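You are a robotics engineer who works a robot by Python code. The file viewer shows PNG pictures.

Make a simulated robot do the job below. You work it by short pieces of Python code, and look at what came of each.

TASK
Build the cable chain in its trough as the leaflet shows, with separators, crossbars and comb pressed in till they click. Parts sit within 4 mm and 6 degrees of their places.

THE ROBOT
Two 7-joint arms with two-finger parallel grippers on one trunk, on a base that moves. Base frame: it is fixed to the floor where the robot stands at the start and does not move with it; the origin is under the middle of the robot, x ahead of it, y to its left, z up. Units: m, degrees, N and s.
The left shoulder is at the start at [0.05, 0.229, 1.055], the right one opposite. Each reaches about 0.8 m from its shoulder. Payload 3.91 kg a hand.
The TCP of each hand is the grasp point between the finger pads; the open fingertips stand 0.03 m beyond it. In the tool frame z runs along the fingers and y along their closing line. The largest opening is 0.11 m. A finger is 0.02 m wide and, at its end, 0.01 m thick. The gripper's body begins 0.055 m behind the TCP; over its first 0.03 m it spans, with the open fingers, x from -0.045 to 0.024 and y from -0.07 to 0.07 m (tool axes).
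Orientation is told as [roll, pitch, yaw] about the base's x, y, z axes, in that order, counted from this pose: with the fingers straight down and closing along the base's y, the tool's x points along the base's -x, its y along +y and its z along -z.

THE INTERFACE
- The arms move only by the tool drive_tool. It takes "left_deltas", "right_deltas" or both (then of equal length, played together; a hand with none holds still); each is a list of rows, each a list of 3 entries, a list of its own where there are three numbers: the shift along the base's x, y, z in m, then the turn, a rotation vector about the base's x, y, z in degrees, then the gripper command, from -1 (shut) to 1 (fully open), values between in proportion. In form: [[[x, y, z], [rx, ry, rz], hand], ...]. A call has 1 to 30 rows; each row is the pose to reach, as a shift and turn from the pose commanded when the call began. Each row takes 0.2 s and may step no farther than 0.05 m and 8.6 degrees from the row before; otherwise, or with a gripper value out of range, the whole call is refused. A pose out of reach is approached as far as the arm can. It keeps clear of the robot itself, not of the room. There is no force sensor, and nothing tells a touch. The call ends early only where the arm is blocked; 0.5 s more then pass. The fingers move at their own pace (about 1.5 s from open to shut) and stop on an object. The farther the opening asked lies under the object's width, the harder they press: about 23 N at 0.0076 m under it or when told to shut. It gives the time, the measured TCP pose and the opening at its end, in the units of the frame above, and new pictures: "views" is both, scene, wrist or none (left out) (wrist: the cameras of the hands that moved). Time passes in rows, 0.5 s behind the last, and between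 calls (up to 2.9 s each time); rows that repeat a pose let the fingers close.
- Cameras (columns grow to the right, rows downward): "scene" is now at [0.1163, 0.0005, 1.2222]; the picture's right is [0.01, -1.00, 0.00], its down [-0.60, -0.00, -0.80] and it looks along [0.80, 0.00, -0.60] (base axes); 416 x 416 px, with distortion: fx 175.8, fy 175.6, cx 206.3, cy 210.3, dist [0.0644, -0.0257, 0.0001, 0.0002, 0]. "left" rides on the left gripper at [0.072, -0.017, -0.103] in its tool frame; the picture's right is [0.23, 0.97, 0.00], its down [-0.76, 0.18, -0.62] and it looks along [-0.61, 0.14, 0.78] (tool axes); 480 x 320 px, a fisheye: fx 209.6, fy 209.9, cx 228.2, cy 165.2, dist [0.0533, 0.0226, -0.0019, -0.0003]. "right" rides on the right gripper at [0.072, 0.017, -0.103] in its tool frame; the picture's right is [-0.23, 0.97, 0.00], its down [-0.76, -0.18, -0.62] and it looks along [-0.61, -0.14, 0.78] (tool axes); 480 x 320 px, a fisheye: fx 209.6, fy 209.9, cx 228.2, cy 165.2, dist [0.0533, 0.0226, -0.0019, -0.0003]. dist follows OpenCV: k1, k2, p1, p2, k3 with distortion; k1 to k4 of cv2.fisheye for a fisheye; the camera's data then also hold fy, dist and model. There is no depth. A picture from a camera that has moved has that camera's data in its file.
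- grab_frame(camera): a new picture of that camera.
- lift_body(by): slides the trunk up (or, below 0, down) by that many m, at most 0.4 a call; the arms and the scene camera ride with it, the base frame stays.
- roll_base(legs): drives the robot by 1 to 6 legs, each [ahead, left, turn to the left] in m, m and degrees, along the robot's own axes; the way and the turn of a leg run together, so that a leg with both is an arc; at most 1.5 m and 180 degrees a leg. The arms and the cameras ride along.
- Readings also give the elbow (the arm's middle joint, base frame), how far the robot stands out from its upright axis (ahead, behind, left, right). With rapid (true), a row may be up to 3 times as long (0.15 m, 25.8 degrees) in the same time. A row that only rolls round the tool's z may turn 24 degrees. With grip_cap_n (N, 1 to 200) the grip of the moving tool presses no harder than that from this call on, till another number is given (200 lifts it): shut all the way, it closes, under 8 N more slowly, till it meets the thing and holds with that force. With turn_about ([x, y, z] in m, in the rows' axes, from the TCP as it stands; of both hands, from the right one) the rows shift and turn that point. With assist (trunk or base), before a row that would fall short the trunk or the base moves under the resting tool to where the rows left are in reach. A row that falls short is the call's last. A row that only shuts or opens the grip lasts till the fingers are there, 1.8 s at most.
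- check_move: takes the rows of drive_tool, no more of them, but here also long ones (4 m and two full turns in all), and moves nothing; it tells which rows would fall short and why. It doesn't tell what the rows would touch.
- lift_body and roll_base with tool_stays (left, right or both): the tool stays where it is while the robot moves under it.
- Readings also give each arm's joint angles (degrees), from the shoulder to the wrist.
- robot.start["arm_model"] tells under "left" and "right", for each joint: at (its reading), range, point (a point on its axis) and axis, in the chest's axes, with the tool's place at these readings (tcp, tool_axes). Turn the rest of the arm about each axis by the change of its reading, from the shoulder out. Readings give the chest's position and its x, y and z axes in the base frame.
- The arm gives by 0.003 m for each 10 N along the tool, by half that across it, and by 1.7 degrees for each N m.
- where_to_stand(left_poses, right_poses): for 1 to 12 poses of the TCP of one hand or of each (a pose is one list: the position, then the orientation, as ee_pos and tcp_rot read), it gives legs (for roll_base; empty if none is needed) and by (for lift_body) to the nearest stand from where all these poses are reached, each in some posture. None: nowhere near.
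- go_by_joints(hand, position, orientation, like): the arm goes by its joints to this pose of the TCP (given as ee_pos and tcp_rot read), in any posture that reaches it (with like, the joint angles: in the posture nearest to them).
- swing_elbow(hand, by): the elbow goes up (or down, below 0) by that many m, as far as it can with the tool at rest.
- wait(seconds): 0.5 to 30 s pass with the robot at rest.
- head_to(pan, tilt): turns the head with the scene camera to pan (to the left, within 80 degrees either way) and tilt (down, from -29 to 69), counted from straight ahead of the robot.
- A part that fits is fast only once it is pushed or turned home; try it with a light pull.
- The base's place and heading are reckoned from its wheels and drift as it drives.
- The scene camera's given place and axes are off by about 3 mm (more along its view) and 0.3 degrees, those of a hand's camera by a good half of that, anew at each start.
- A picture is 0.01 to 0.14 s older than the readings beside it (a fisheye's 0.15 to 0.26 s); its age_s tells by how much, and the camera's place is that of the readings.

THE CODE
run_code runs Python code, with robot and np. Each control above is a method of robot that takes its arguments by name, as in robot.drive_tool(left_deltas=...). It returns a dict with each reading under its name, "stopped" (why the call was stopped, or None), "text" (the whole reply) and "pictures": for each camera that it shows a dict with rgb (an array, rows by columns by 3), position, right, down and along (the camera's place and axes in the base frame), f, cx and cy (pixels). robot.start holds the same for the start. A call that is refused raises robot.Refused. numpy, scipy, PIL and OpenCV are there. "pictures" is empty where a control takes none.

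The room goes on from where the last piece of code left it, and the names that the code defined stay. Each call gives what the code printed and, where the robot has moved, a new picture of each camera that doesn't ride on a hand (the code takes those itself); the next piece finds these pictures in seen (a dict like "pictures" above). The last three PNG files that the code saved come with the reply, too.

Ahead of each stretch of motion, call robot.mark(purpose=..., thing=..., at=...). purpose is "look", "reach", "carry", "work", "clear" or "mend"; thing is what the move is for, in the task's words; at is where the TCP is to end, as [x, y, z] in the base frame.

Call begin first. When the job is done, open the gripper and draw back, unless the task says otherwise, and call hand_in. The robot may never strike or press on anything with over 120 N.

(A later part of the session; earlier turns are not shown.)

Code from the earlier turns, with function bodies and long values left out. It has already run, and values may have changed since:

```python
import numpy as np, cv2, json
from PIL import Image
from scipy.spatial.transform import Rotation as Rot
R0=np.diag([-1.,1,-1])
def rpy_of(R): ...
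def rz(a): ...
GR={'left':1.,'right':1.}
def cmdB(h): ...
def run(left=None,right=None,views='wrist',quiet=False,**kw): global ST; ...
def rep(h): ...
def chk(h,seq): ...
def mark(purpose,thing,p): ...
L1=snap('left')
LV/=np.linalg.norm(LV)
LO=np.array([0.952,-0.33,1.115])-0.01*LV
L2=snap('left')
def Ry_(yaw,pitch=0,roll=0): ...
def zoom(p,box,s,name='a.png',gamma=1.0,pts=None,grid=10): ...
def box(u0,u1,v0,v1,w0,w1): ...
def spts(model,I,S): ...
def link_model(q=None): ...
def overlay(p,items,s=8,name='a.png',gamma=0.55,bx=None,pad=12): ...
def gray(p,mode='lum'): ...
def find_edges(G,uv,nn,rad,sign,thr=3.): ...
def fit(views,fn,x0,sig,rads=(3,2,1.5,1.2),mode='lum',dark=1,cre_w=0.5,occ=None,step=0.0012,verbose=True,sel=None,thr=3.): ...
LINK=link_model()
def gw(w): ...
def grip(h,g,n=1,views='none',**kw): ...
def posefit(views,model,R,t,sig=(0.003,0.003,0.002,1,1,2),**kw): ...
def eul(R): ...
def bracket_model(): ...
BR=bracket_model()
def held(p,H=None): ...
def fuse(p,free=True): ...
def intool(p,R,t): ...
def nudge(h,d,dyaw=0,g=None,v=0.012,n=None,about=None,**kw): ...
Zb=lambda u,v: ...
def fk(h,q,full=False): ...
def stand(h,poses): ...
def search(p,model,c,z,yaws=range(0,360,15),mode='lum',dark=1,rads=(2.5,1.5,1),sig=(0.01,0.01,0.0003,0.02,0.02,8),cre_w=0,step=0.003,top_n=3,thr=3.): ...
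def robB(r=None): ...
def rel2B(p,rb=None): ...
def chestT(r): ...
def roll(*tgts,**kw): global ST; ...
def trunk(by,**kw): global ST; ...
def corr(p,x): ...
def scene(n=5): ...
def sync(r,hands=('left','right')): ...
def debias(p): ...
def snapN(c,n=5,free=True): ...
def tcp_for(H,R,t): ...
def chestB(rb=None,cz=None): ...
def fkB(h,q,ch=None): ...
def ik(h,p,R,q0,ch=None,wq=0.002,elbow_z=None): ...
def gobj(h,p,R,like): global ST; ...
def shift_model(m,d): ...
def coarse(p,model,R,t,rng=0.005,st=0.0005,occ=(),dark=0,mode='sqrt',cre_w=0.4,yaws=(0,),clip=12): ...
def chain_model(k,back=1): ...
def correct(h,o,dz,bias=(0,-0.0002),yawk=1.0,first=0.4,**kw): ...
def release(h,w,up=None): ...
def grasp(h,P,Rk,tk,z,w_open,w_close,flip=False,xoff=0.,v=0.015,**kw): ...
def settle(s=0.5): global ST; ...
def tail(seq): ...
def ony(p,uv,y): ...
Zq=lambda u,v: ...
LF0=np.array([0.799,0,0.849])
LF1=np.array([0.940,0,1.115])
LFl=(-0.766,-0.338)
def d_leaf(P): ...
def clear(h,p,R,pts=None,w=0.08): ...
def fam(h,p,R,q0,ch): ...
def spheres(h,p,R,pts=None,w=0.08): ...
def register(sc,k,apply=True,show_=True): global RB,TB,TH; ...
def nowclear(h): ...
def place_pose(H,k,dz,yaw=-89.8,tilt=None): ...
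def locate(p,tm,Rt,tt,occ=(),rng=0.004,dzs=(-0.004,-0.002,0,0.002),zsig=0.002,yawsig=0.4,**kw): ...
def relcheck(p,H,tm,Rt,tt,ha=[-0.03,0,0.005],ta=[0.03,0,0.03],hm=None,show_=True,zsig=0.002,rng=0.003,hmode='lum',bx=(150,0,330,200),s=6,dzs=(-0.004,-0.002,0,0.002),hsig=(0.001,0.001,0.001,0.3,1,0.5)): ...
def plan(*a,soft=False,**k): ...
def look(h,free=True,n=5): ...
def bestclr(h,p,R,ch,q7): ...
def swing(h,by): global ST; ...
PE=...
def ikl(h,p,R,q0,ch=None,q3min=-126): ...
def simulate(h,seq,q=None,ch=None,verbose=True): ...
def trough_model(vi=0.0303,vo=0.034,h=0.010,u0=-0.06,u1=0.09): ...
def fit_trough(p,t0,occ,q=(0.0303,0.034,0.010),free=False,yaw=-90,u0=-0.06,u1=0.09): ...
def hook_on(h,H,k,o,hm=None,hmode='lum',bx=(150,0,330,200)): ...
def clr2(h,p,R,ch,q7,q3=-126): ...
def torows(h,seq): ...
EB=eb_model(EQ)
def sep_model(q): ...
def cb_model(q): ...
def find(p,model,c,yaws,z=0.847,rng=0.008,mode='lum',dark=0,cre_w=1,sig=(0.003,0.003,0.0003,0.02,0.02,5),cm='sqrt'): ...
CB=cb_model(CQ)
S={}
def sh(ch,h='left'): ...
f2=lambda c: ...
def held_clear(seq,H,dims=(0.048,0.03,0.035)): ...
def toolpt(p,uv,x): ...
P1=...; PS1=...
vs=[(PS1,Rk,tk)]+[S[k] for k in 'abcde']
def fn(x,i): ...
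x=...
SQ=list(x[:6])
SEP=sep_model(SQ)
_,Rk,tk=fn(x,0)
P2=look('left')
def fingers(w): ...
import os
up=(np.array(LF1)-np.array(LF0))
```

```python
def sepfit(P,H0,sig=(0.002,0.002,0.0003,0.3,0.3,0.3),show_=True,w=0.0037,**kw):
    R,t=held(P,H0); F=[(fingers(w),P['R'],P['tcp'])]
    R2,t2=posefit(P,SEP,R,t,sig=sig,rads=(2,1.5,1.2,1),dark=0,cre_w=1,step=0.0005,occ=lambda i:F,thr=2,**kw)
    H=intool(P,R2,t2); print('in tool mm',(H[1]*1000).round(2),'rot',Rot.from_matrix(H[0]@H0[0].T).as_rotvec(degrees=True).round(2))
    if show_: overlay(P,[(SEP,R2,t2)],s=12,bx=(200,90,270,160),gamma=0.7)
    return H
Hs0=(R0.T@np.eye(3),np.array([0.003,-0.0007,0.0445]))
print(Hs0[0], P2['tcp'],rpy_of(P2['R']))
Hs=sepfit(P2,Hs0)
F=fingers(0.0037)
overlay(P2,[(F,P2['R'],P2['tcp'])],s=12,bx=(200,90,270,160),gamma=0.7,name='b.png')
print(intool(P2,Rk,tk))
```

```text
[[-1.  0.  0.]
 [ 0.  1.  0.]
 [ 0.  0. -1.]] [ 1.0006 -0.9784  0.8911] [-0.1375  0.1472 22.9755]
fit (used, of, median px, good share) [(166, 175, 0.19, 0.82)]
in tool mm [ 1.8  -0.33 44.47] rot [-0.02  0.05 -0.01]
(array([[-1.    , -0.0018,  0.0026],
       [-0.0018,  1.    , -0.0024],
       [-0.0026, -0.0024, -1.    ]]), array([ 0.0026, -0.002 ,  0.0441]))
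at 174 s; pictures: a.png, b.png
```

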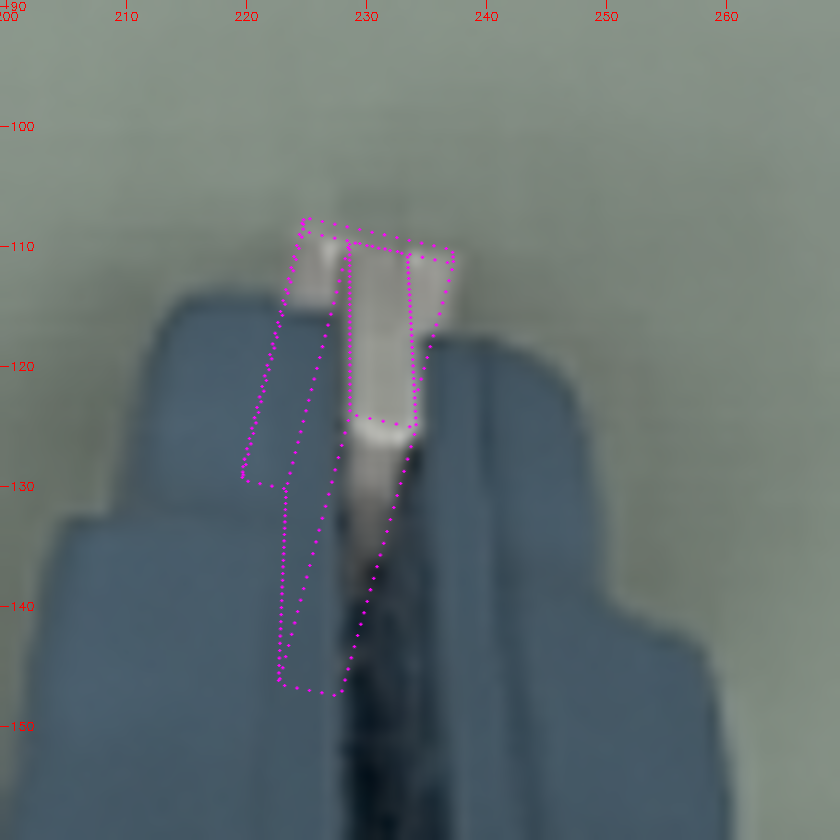

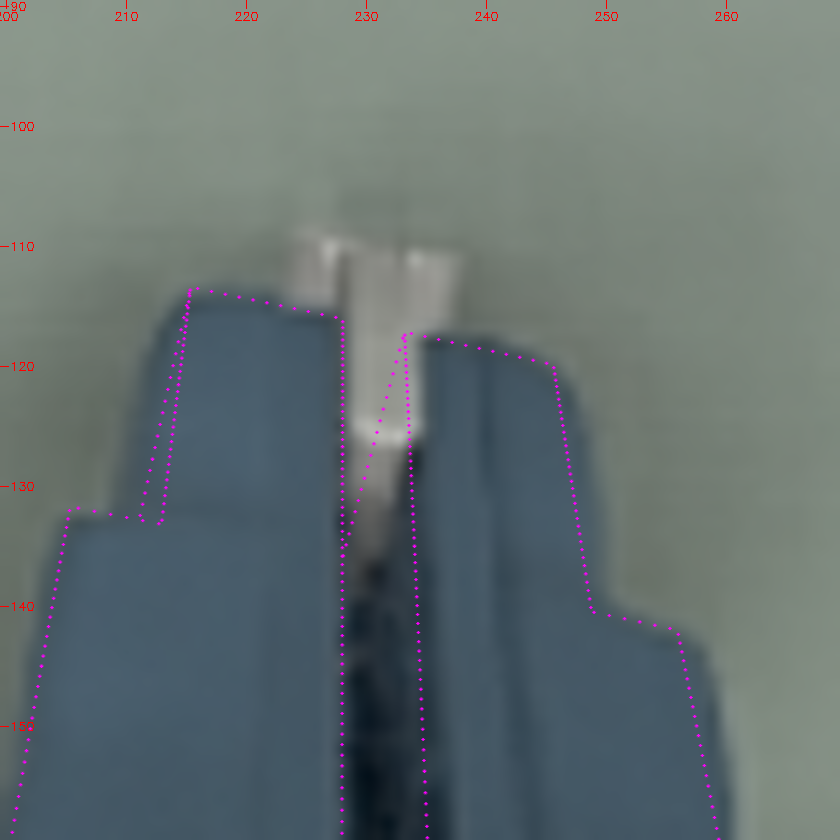

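```python
Hs=(Hs0[0],np.array([0.0016,-0.0004,0.0445]))
CHo=np.array([0.6968,-0.7242,0.8515])
def sep_pose(H,k,dz,yaw=89.7):
    Rt=rz(yaw)@H[0].T; r=rpy_of(Rt); Rt=Ry_(r[2],r[1])
    return CHo+[0,-0.060*(k-1),0.0027+dz]-Rt@H[1],Rt
tp,Rp=sep_pose(Hs,6,0.012); print(tp,rpy_of(Rp))
p,R=cmdB('left')
seq=plan('left',[(p+[0,0,0.02],R),(p+[-0.03,-0.005,0.075],None),(np.r_[tp[:2]+[0.015,0],0.965],Rp),(np.r_[tp[:2],0.94],Rp),(tp,Rp)],v=0.035,rnd=0.015)
o=simulate('left',seq); print([round(a[3][0],3) for a in o]); chk('left',seq)
for s in seq: print(s[0].round(3),rpy_of(s[1]).round(0))
```

```text
[ 0.6964 -1.0226  0.9107] [ 0.   0.  89.7]
sim: rows 15 max ik err 0.0 | leaflet clr 0.024 fore row 0 | wall 0.183 body | end q [  92.   17. -117.  100.  -93.   64.   39.] elbow [ 0.851 -0.803  1.235]
[np.float64(0.024), np.float64(0.041), np.float64(0.058), np.float64(0.066), np.float64(0.071), np.float64(0.074), np.float64(0.078), np.float64(0.081), np.float64(0.084), np.float64(0.088), np.float64(0.091), np.float64(0.096), np.float64(0.095), np.float64(0.085), np.float64(0.081)]
every row is in reach
[ 1.001 -0.979  0.902] [ 0.  0. 23.]
[ 0.989 -0.98   0.932] [ 0.  0. 23.]
[ 0.973 -0.983  0.96 ] [ 0.  0. 23.]
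[ 0.948 -0.987  0.966] [ 0.  0. 29.]
[ 0.92  -0.991  0.966] [ 0.  0. 36.]
[ 0.893 -0.995  0.966] [ 0.  0. 43.]
[ 0.865 -0.999  0.966] [ 0.  0. 50.]
[ 0.838 -1.004  0.966] [ 0.  0. 57.]
[ 0.81  -1.008  0.965] [ 0.  0. 64.]
[ 0.782 -1.012  0.965] [ 0.  0. 71.]
[ 0.755 -1.016  0.965] [ 0.  0. 79.]
[ 0.727 -1.02   0.965] [ 0.  0. 86.]
[ 0.704 -1.023  0.953] [ 0.  0. 90.]
[ 0.696 -1.023  0.922] [ 0.  0. 90.]
[ 0.696 -1.023  0.911] [ 0.  0. 90.]
at 174 s; pictures: scene
```

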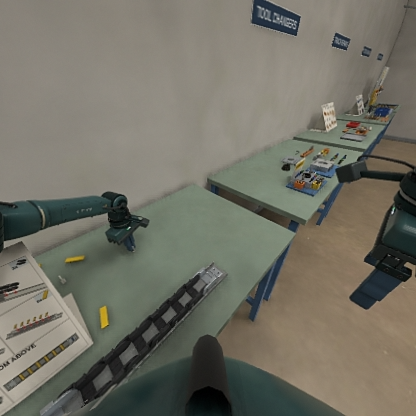

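```python
mark('carry','separator',tp-[0,0,0.012])
run(left=seq,views='none'); P3=look('left')
zoom(P3,(150,20,320,190),6,'a.png',0.55)
```

```text
left t 177.3 pos [ 0.6954 -1.0222  0.9099] rpy [ 0.   0.1 89.3] err mm [-1.1  0.4 -0.8] rot err [-0.1  0.  -0.4] w 0.0028 q [92.5, 17.3, -117.5, 100.4, -92.5, 63.2, 39.0] elb [ 0.851 -0.805  1.236]
at 178 s; pictures: scene, a.png
```

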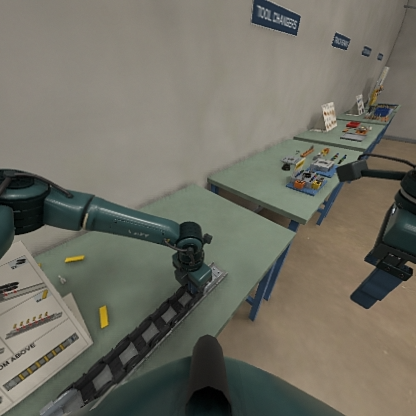

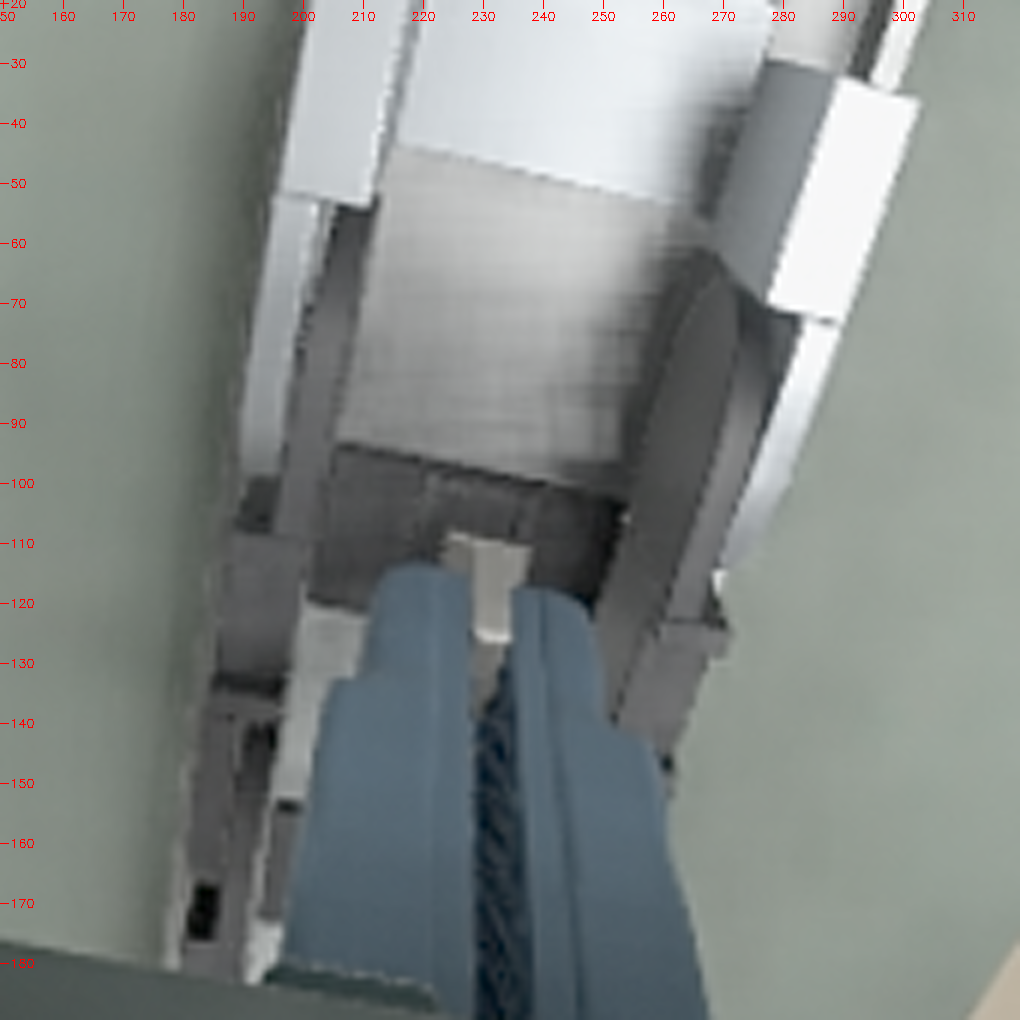

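```python
PLACED={'sep':set(),'cb':set()}
def site(k,span=1):
    M=[]
    for j in range(max(0,k-span),min(7,k+span)+1):
        m=BR if j==0 else (EB if j==7 else LINK); d=(j-k)*0.060
        M+=shift_model(m,[d,0,0])
        if j in PLACED['sep']: M+=shift_model(SEP,[d,0,0.0027])
        if j in PLACED['cb']: M+=shift_model(CB,[d,0,CBZ])
    return M
def sitefit(P,k,occ,rng=0.003,dzs=(-0.002,0,0.002),zsig=0.002,t0=None,span=1,**kw):
    t0=CHo+[0,-0.06*(k-1),0] if t0 is None else t0
    return locate(P,site(k,span),rz(-90.3),t0,occ,rng,dzs,zsig,**kw)
def sepcheck(P,k,H,rng=0.003,bx=(160,20,310,190),refit=True,**kw):
    if refit: H=sepfit(P,H,sig=(0.001,0.0007,0.0003,0.3,0.3,0.3),show_=False,verbose=False); print(fit.q)
    Rh,th=held(P,H); occ=[(fingers(0.0037),P['R'],P['tcp']),(SEP,Rh,th)]
    Rb,tb=sitefit(P,k,occ,rng,**kw); d=th-tb-[0,0,0.0027]
    print('site',tb,eul(Rb).round(2),fit.q,'\nsep',th,eul(Rh).round(1),'sep-pocket mm',(d*1000).round(2))
    overlay(P,[(site(k),Rb,tb),(SEP,Rh,th)],s=6,bx=bx,gamma=0.55)
    return Rh,th,Rb,tb,d
o=sepcheck(P3,6,Hs)
zoom(P3,(195,80,265,135),16,'b.png',0.45)
```

```text
in tool mm [ 2.21 -0.46 44.47] rot [ 0.15  0.06 -0.  ]
[(192, 205, 0.3, 0.76)]
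site [ 0.6969 -1.0264  0.8497] [  0.     0.01 -89.87] [(1121, 1442, 0.31, 0.64)] 
sep [ 0.696  -1.0259  0.8662] [-0.2  0.1 89.3] sep-pocket mm [-0.85  0.54 13.77]
at 178 s; pictures: a.png, b.png
```

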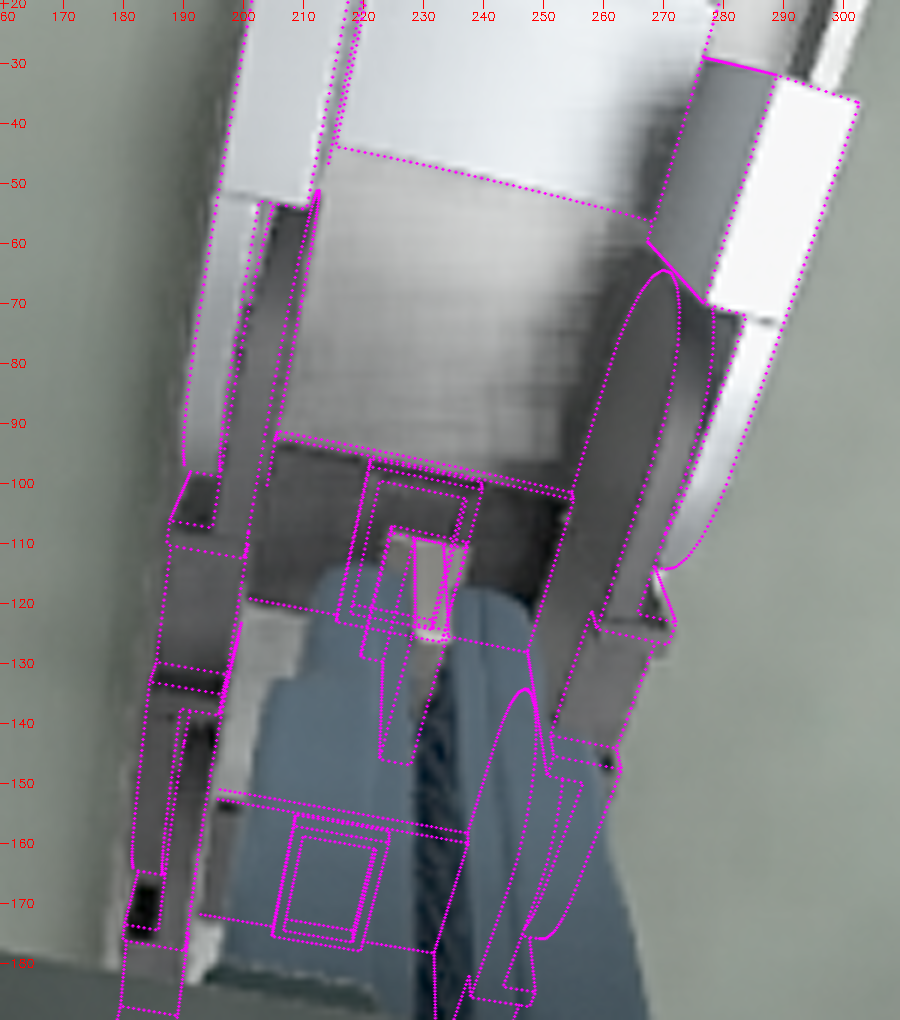

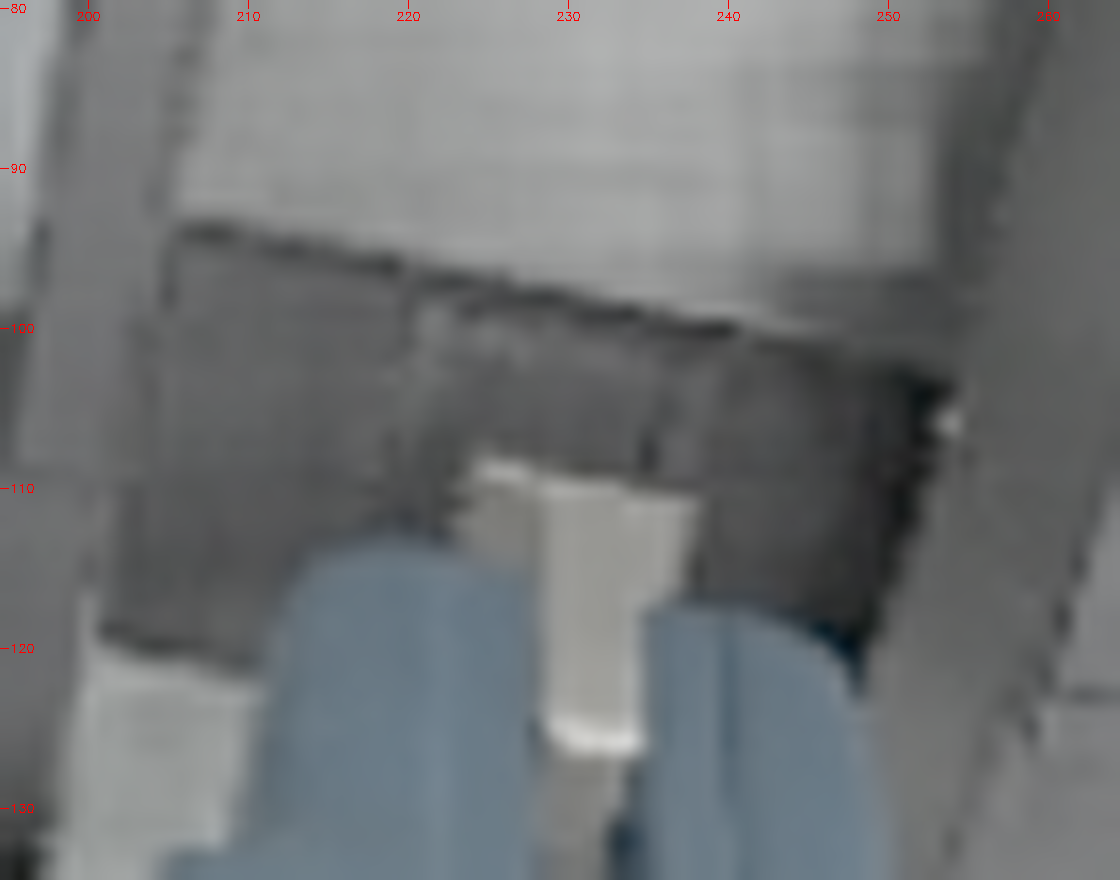

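```python
def linkfit(P,k,Rb,tb,occ,sig=(0.001,0.0015,0.001,0.3,0.3,0.5),model=None):
    oth=[]
    for j in(k-1,k+1):
        if 0<=j<=7: oth.append((BR if j==0 else(EB if j==7 else LINK),Rb,tb+Rb@[(j-k)*0.06,0,0]))
    return posefit(P,model or (EB if k==7 else LINK),Rb,tb,sig=sig,rads=(2,1.5,1.2,1),dark=0,cre_w=1,step=0.0006,occ=lambda i:occ+oth,thr=1.5)
Rh,th,Rb,tb,d=o
occ=[(fingers(0.0037),P3['R'],P3['tcp']),(SEP,Rh,th)]
R6,t6=linkfit(P3,6,Rb,tb,occ); print(t6,eul(R6),fit.sd)
overlay(P3,[(LINK,R6,t6)],s=11,bx=(175,55,285,160),gamma=0.45)
zoom(P3,(175,55,285,160),11,'b.png',0.45)
```

```text
fit (used, of, median px, good share) [(1046, 1241, 0.3, 0.68)]
[ 0.6969 -1.0253  0.8497] [  0.9058   0.2879 -89.6892] [0.0001 0.0001 0.0002 0.185  0.131  0.0833]
at 178 s; pictures: a.png, b.png
```

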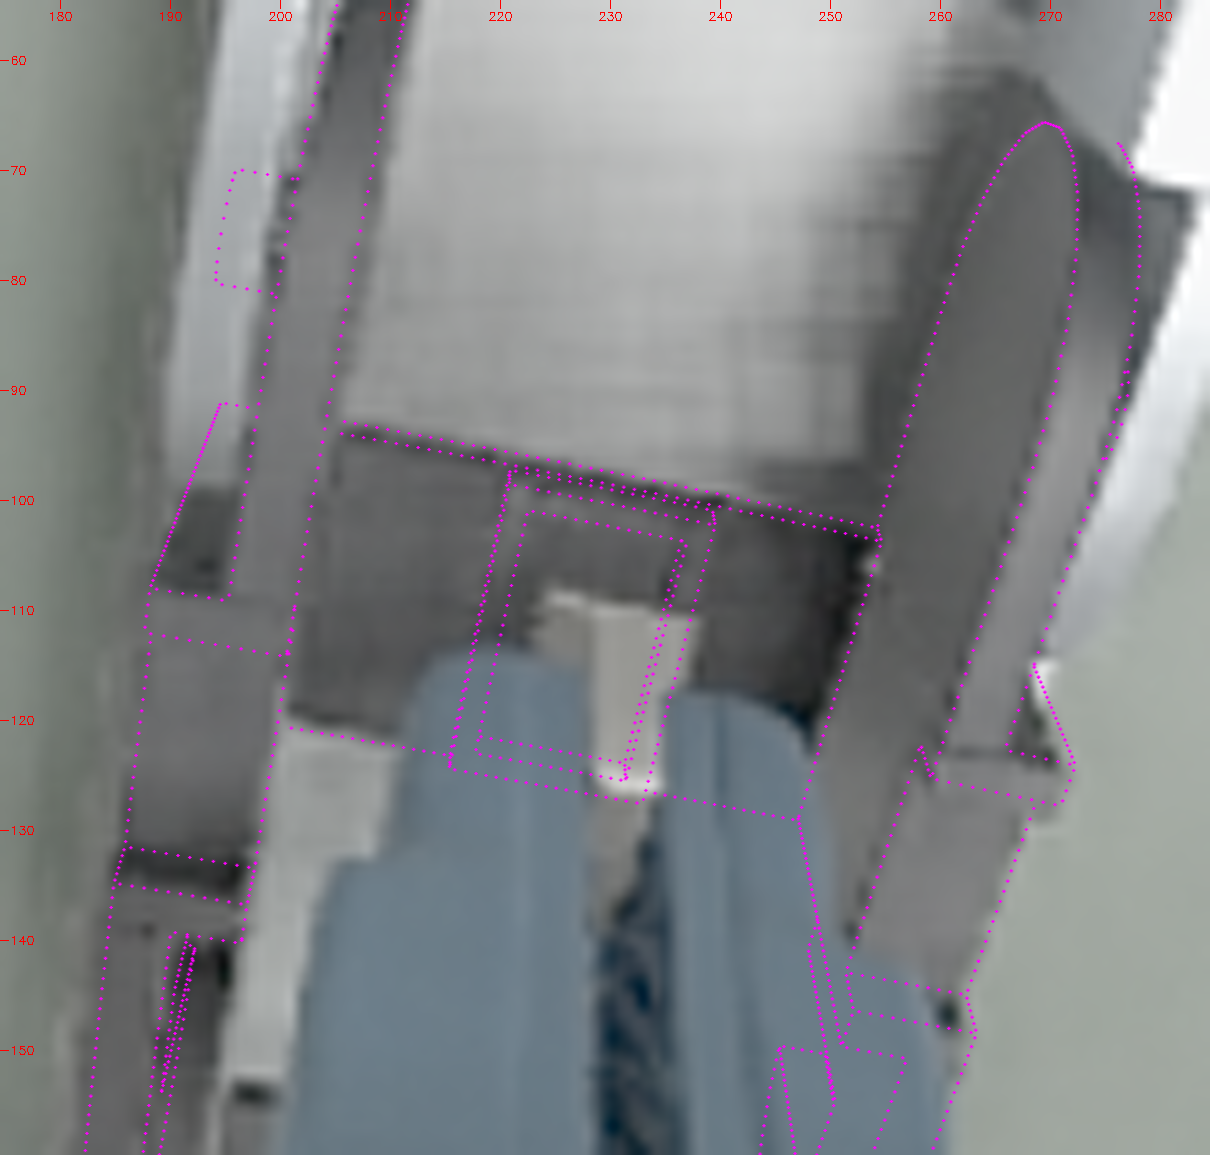

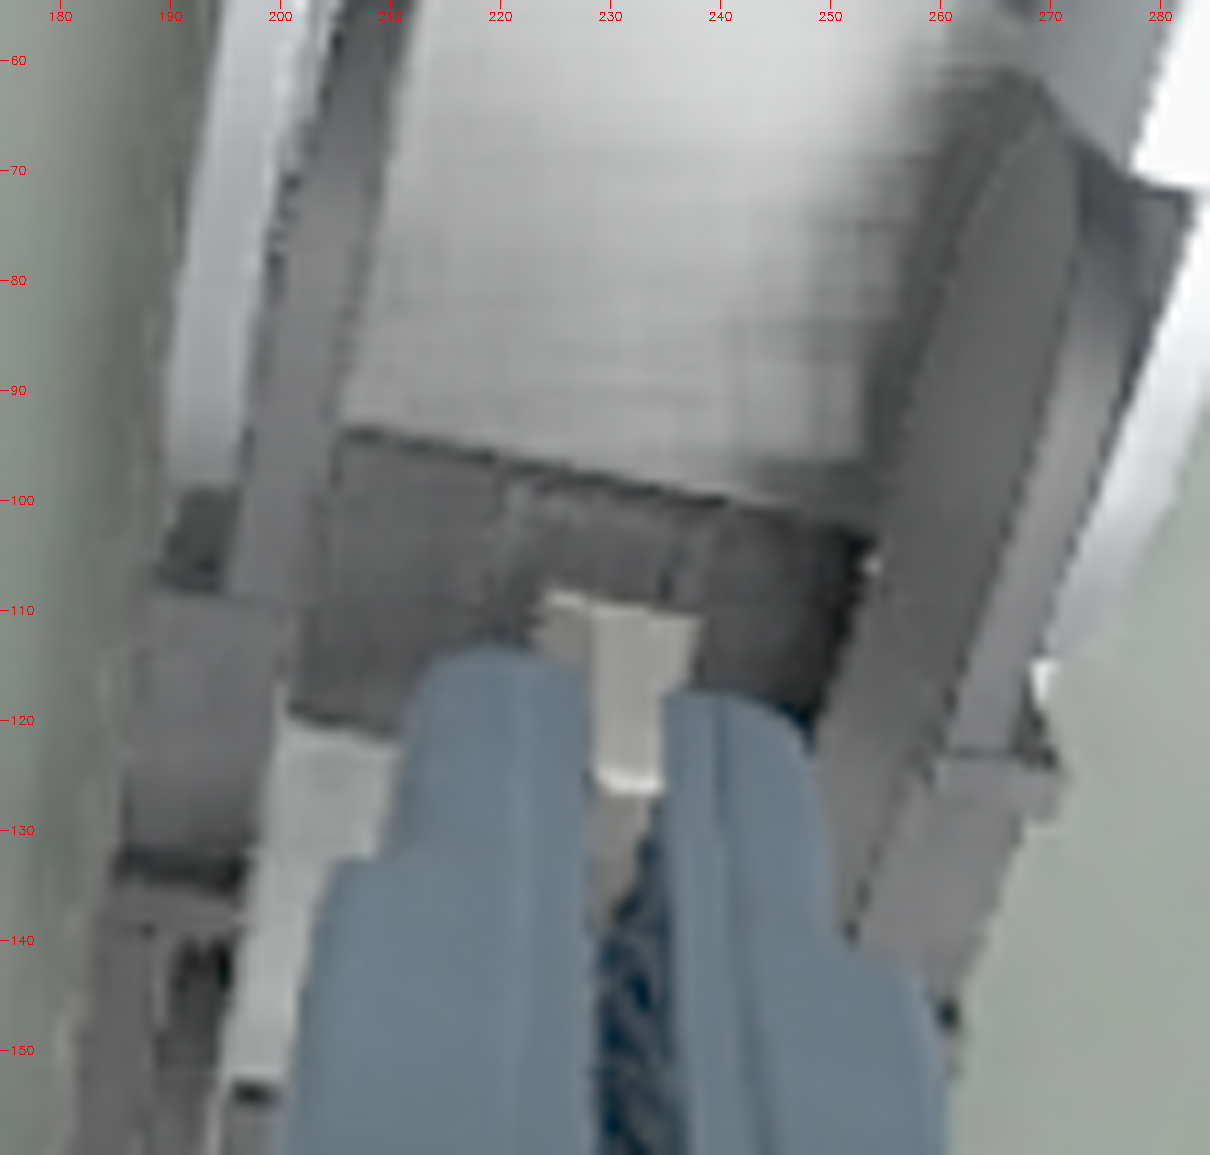

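```python
p,R=cmdB('left'); print(p,P3['tcp'])
R=rz(0.8)@R; dd=np.array([0.0009,0.0002,0])
seq=[(p+dd+[0,0,-0.003],R,GR['left']),(p+dd+[0,0,-0.0075],R,GR['left'])]
run(left=seq,views='none'); P4=look('left')
def sepcheck(P,k,H,t0=None,rng=0.003,bx=(175,55,285,160),refit=True,s=10,**kw):
    if refit: H=sepfit(P,H,sig=(0.001,0.0007,0.0003,0.3,0.3,0.3),show_=False,verbose=False); print(fit.q)
    Rh,th=held(P,H); occ=[(fingers(0.0037),P['R'],P['tcp']),(SEP,Rh,th)]
    Rb,tb=sitefit(P,k,occ,rng,t0=t0,**kw); print('site',tb,eul(Rb).round(2),fit.q)
    Rb,tb=linkfit(P,k,Rb,tb,occ,sig=(0.001,0.0015,0.001,0.2,0.2,0.5)); d=th-tb-Rb@[0,0,0.0027]
    print('link',tb,eul(Rb).round(2),'\nsep',th,eul(Rh).round(1),'tcp',P['tcp'],'sep-pocket mm',(d*1000).round(2))
    overlay(P,[(LINK,Rb,tb),(SEP,Rh,th)],s=s,bx=bx,gamma=0.5)
    return Rh,th,Rb,tb,d
o=sepcheck(P4,6,Hs,t0=t6)
zoom(P4,(195,80,265,135),16,'b.png',0.45)
```

```text
[ 0.6961 -1.0229  0.9107] [ 0.6956 -1.0236  0.9107]
left t 178.6 pos [ 0.6959 -1.0228  0.904 ] rpy [ 0.  -0.1 90.4] err mm [-1.1 -0.1  0.8] rot err [ 0.1  0.  -0.1] w 0.0028 q [91.7, 17.2, -117.9, 99.9, -93.3, 62.7, 39.9] elb [ 0.848 -0.806  1.234]
in tool mm [ 2.   -0.45 44.49] rot [0.08 0.05 0.  ]
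[(189, 203, 0.28, 0.7)]
site [ 0.6966 -1.0266  0.8509] [  0.01   0.   -89.84] [(1031, 1349, 0.32, 0.64)]
fit (used, of, median px, good share) [(1156, 1266, 0.3, 0.76)]
link [ 0.6966 -1.0252  0.8507] [  0.53  -0.03 -90.27] 
sep [ 0.697  -1.0251  0.8598] [-0.1  0.1 90.4] tcp [ 0.6965 -1.0231  0.9043] sep-pocket mm [0.38 0.07 6.37]
at 179 s; pictures: scene, a.png, b.png
```

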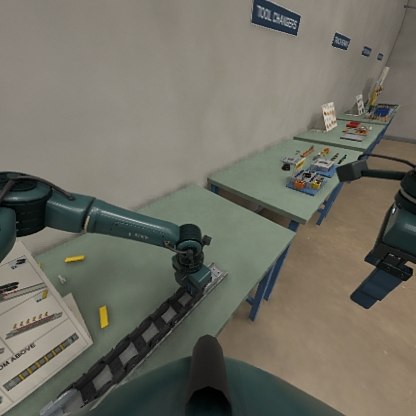

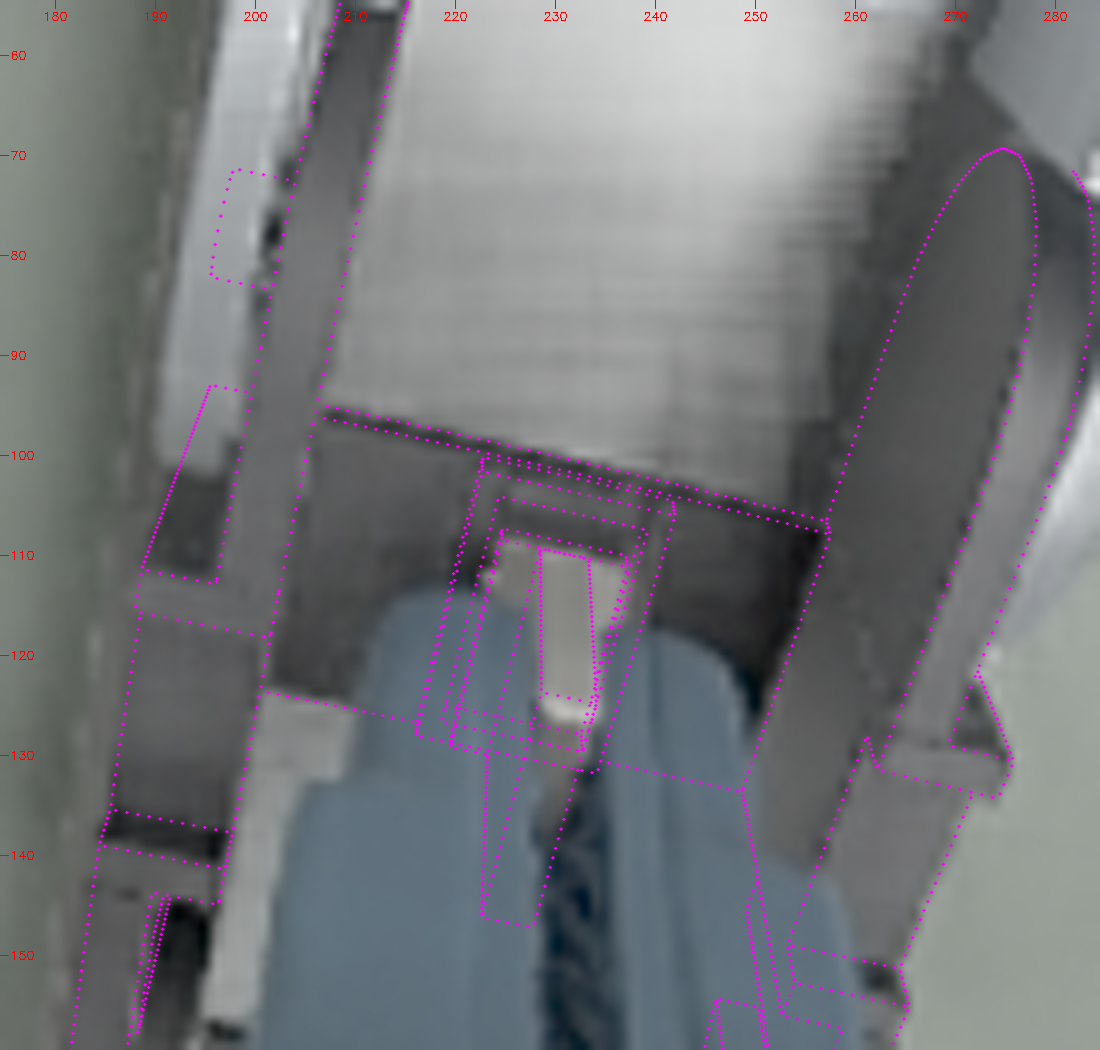

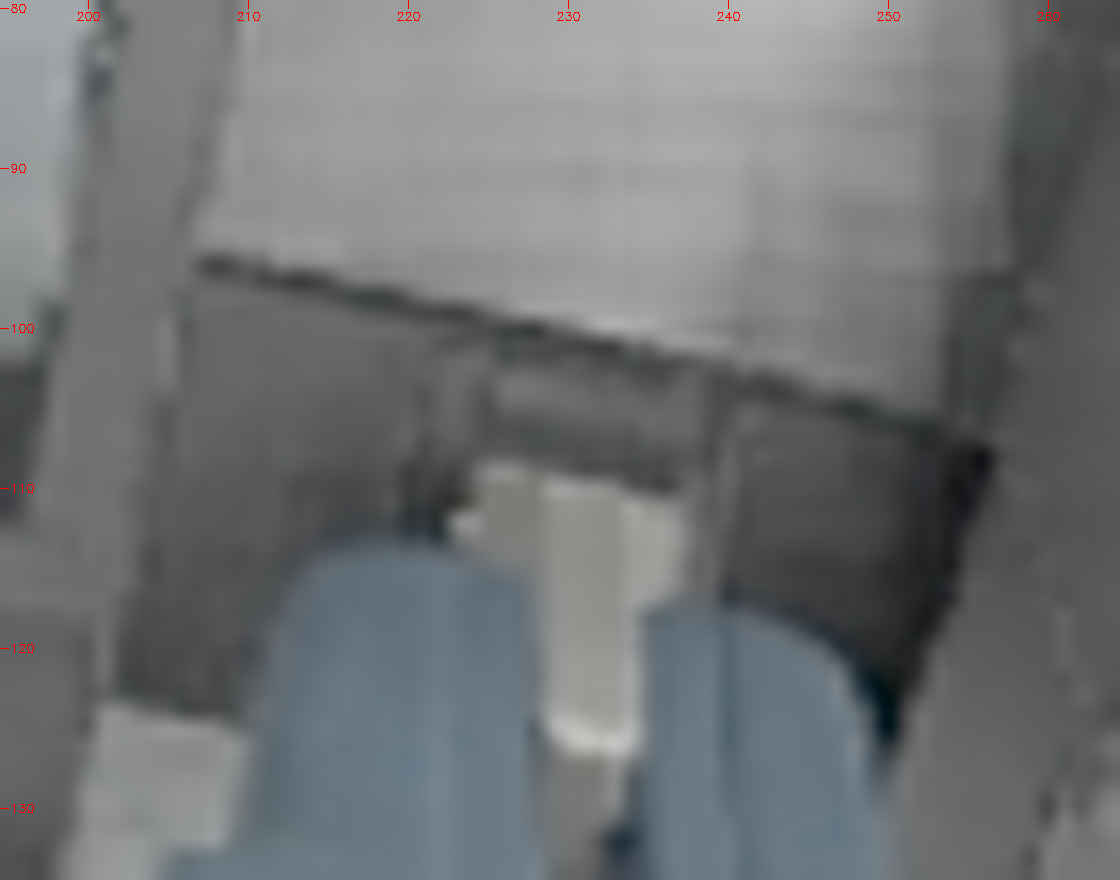

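```python
p,R=cmdB('left'); print(p)
mark('work','separator',p-[0,0,0.006])
dd=np.array([-0.0002,0,0])
seq=[(p+dd+[0,0,-a],R,GR['left']) for a in(0.0025,0.005,0.007,0.009)]
run(left=seq,views='none'); P5=look('left',free=False); rep('left')
o=sepcheck(P5,6,Hs,t0=o[3],rng=0.0015)
zoom(P5,(195,80,265,135),16,'b.png',0.45)
```

```text
[ 0.6969 -1.0229  0.9036]
left t 180.1 pos [ 0.6951 -1.0212  0.8997] rpy [ 0.   0.  90.4] err mm [-1.6  1.6  5.1] rot err [ 0.   0.  -0.1] w 0.0028 q [91.1, 17.0, -118.1, 99.4, -93.8, 62.3, 39.9] elb [ 0.848 -0.804  1.229]
left t 180.6 pos [ 0.6951 -1.0212  0.8997] rpy [ 0.   0.  90.4] err mm [-1.6  1.6  5.1] rot err [ 0.   0.  -0.1] w 0.0028 q [91.1, 17.0, -118.1, 99.4, -93.8, 62.4, 39.9] elb [ 0.848 -0.804  1.229]
in tool mm [ 1.93 -0.45 44.51] rot [-0.06  0.08  0.  ]
[(164, 178, 0.2, 0.83)]
site [ 0.6963 -1.0248  0.8504] [  0.02   0.   -89.94] [(988, 1315, 0.33, 0.61)]
fit (used, of, median px, good share) [(1081, 1211, 0.32, 0.71)]
link [ 0.6964 -1.0236  0.8503] [  0.44   0.03 -90.16] 
sep [ 0.6966 -1.0242  0.8545] [ 0.   0.2 90.4] tcp [ 0.6961 -1.0222  0.899 ] sep-pocket mm [ 0.21 -0.57  1.55]
at 181 s; pictures: scene, a.png, b.png
```

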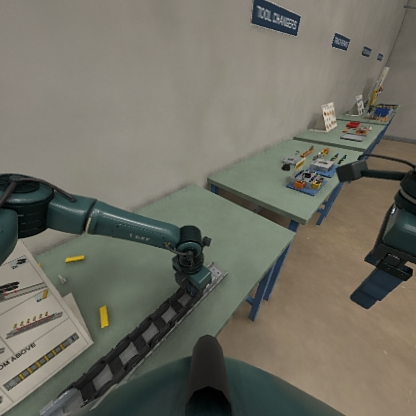

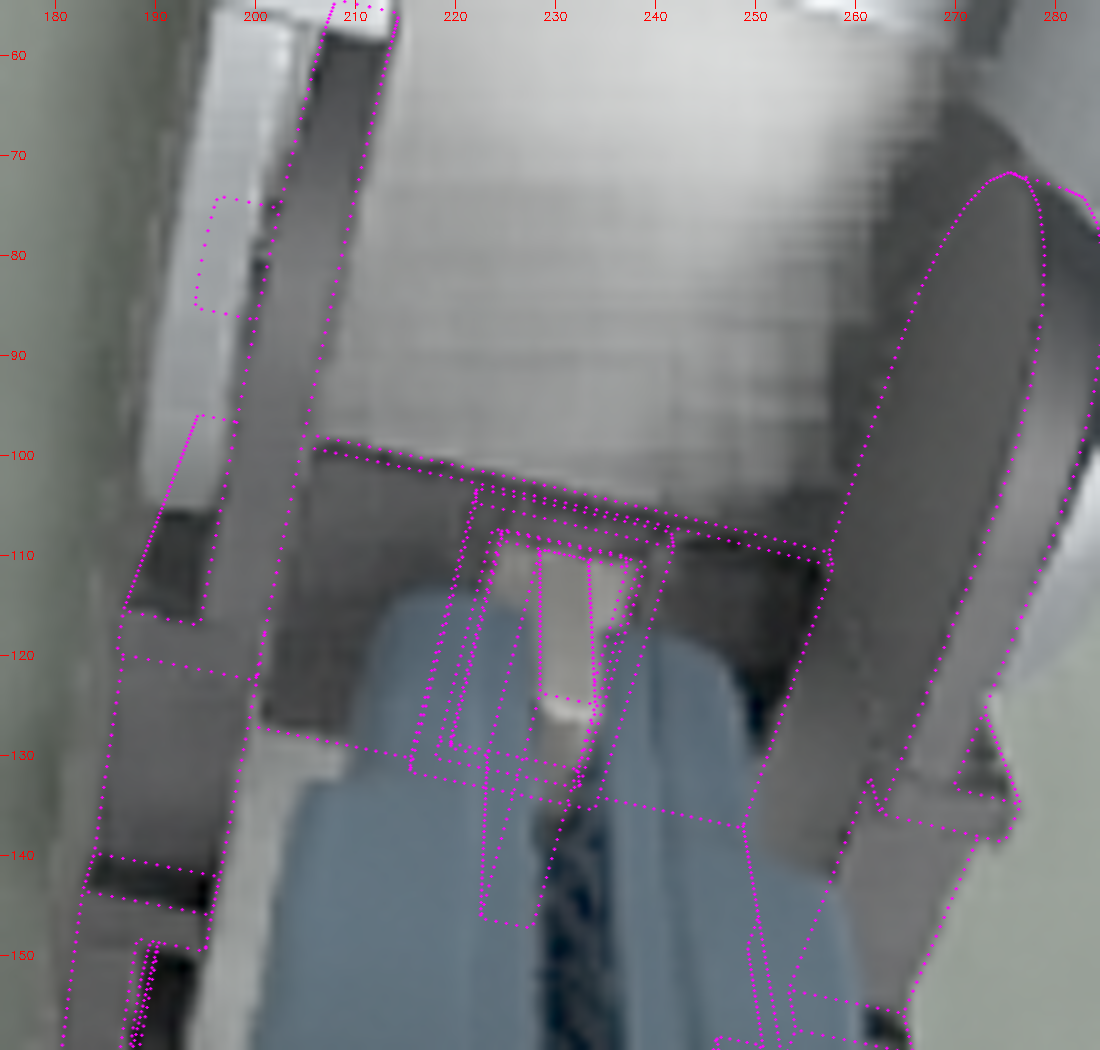

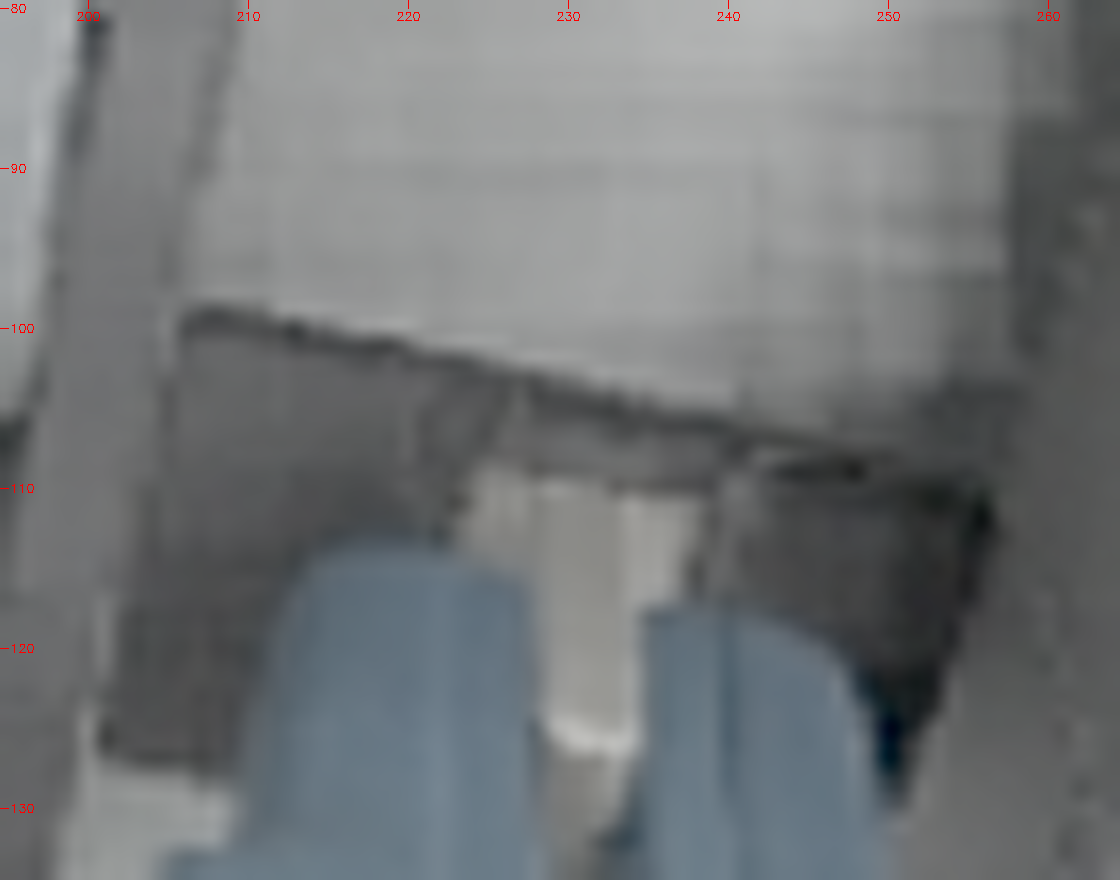

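```python
p,R=cmdB('left')
seq=[(p+[0,0,-a],R,GR['left']) for a in(0.002,0.004)]
run(left=seq,views='none'); P6=look('left',free=False)
o=sepcheck(P6,6,Hs,t0=o[3],rng=0.0015)
a=zoom(P5,(180,80,280,150),10,None,0.45); b=zoom(P6,(180,80,280,150),10,None,0.45)
Image.fromarray(np.vstack([a,b])).save('b.png')
```

```text
left t 181.1 pos [ 0.6951 -1.0212  0.8997] rpy [-0.1  0.  90.4] err mm [-1.6  1.6  9.1] rot err [ 0.  -0.1 -0.1] w 0.0028 q [91.0, 17.0, -118.1, 99.3, -93.8, 62.4, 39.9] elb [ 0.848 -0.804  1.229]
in tool mm [ 1.91 -0.45 44.51] rot [-0.05  0.08 -0.  ]
[(163, 176, 0.19, 0.83)]
site [ 0.6964 -1.0246  0.8506] [  0.02   0.02 -89.9 ] [(988, 1311, 0.32, 0.61)]
fit (used, of, median px, good share) [(1052, 1209, 0.31, 0.71)]
link [ 0.6965 -1.0237  0.8505] [  0.33   0.02 -90.06] 
sep [ 0.6966 -1.0242  0.8545] [-0.1  0.2 90.4] tcp [ 0.6961 -1.0222  0.899 ] sep-pocket mm [ 0.2  -0.47  1.32]
at 182 s; pictures: scene, a.png, b.png
```

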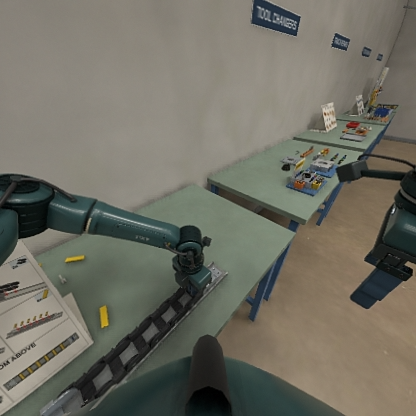

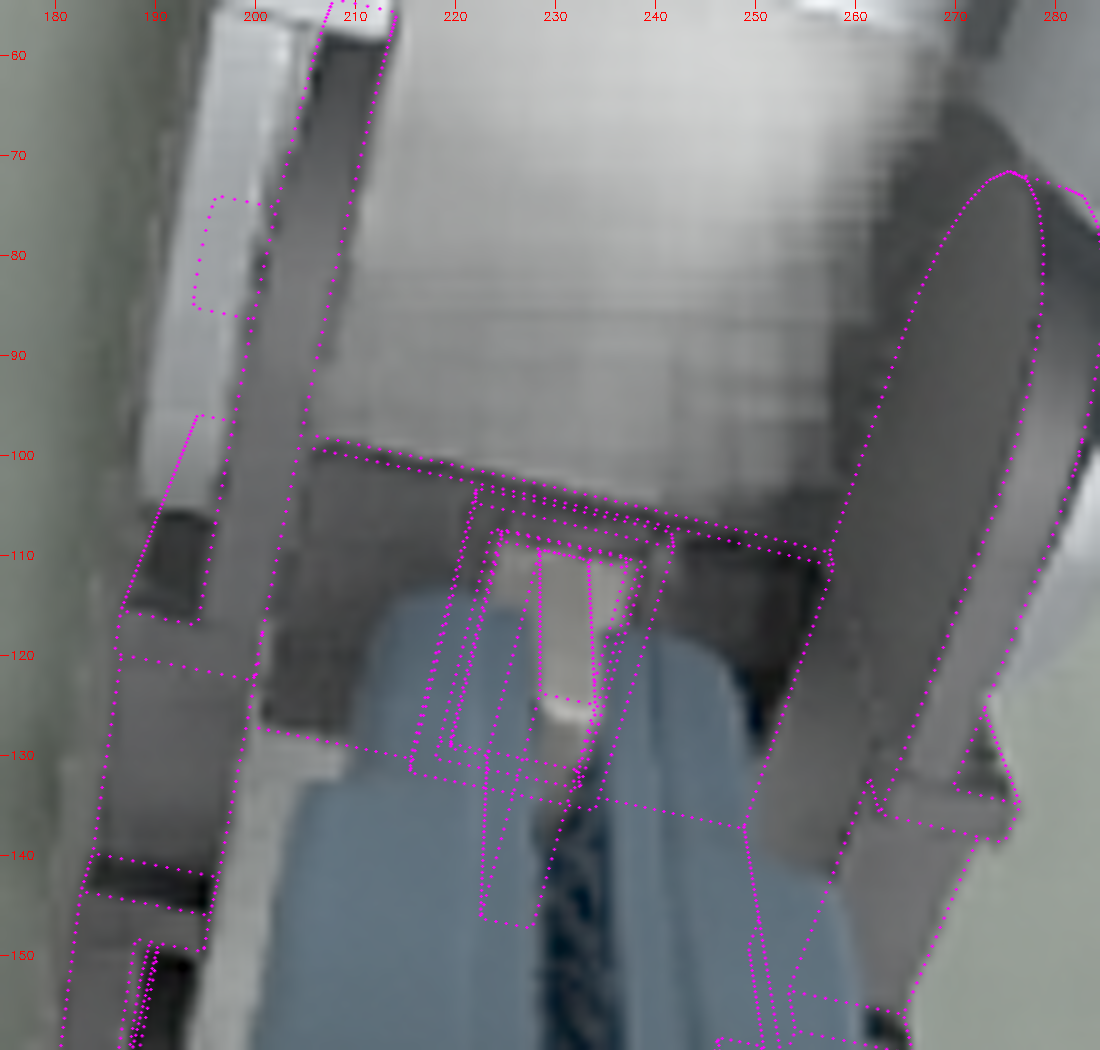

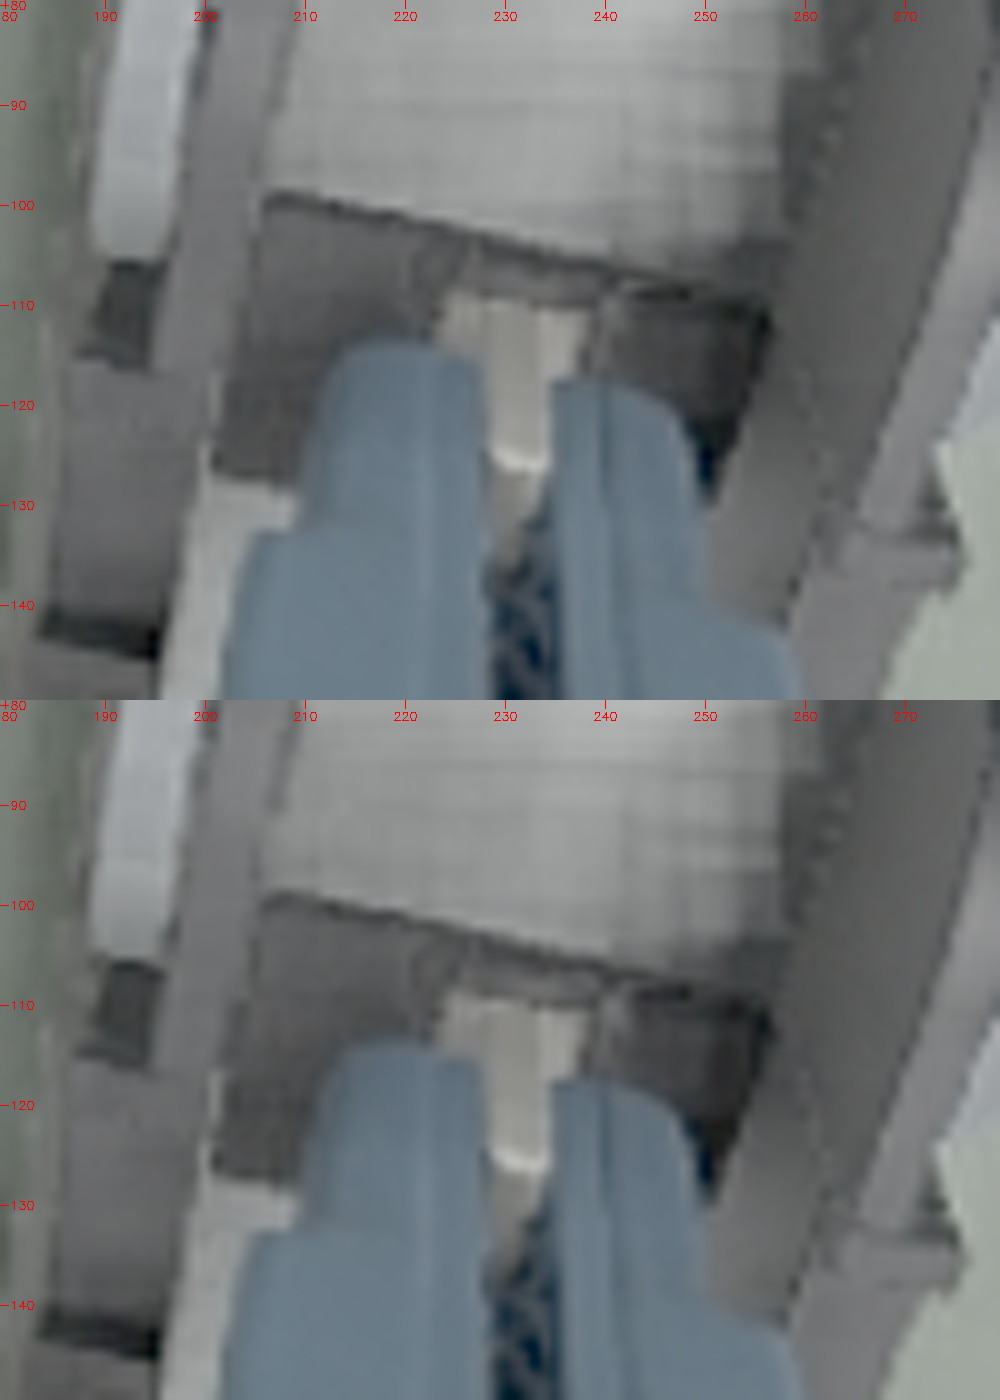

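```python
p,R=cmdB('left'); print(p)
zs=0.8990
seq=[(np.r_[p[:2],z],R,GR['left']) for z in(0.896,zs+0.001,zs+0.002)]
run(left=seq,views='none'); P7=look('left',free=False)
o7=sepcheck(P7,6,Hs,t0=o[3],rng=0.0015)
def cmp(Pa,Pb,bx=(170,40,300,160),s=7,g=0.5,name='b.png'):
    a=zoom(Pa,bx,s,None,g); b=zoom(Pb,bx,s,None,g)
    ga=a.mean(2); gb=b.mean(2); an=np.dstack([ga,gb,gb]).astype(np.uint8)
    Image.fromarray(np.hstack([b,an])).save(name)
cmp(P6,P7)
```

```text
[ 0.6967 -1.0229  0.8906]
left t 182.5 pos [ 0.6968 -1.0221  0.9003] rpy [ 0.1 -0.  90.4] err mm [ 0.2  0.8 -0.7] rot err [-0.   0.1 -0.1] w 0.0028 q [91.3, 17.2, -117.9, 99.8, -93.7, 62.6, 40.0] elb [ 0.851 -0.804  1.23 ]
in tool mm [ 1.88 -0.46 44.51] rot [-0.06  0.07 -0.01]
[(161, 173, 0.23, 0.82)]
site [ 0.6968 -1.025   0.8517] [  0.01   0.02 -89.99] [(976, 1324, 0.3, 0.59)]
fit (used, of, median px, good share) [(1065, 1231, 0.29, 0.71)]
link [ 0.6969 -1.0238  0.8522] [  0.43   0.05 -90.4 ] 
sep [ 0.697  -1.0244  0.8565] [ 0.1  0.1 90.4] tcp [ 0.6966 -1.0225  0.901 ] sep-pocket mm [ 0.21 -0.56  1.61]
at 183 s; pictures: scene, a.png, b.png
```

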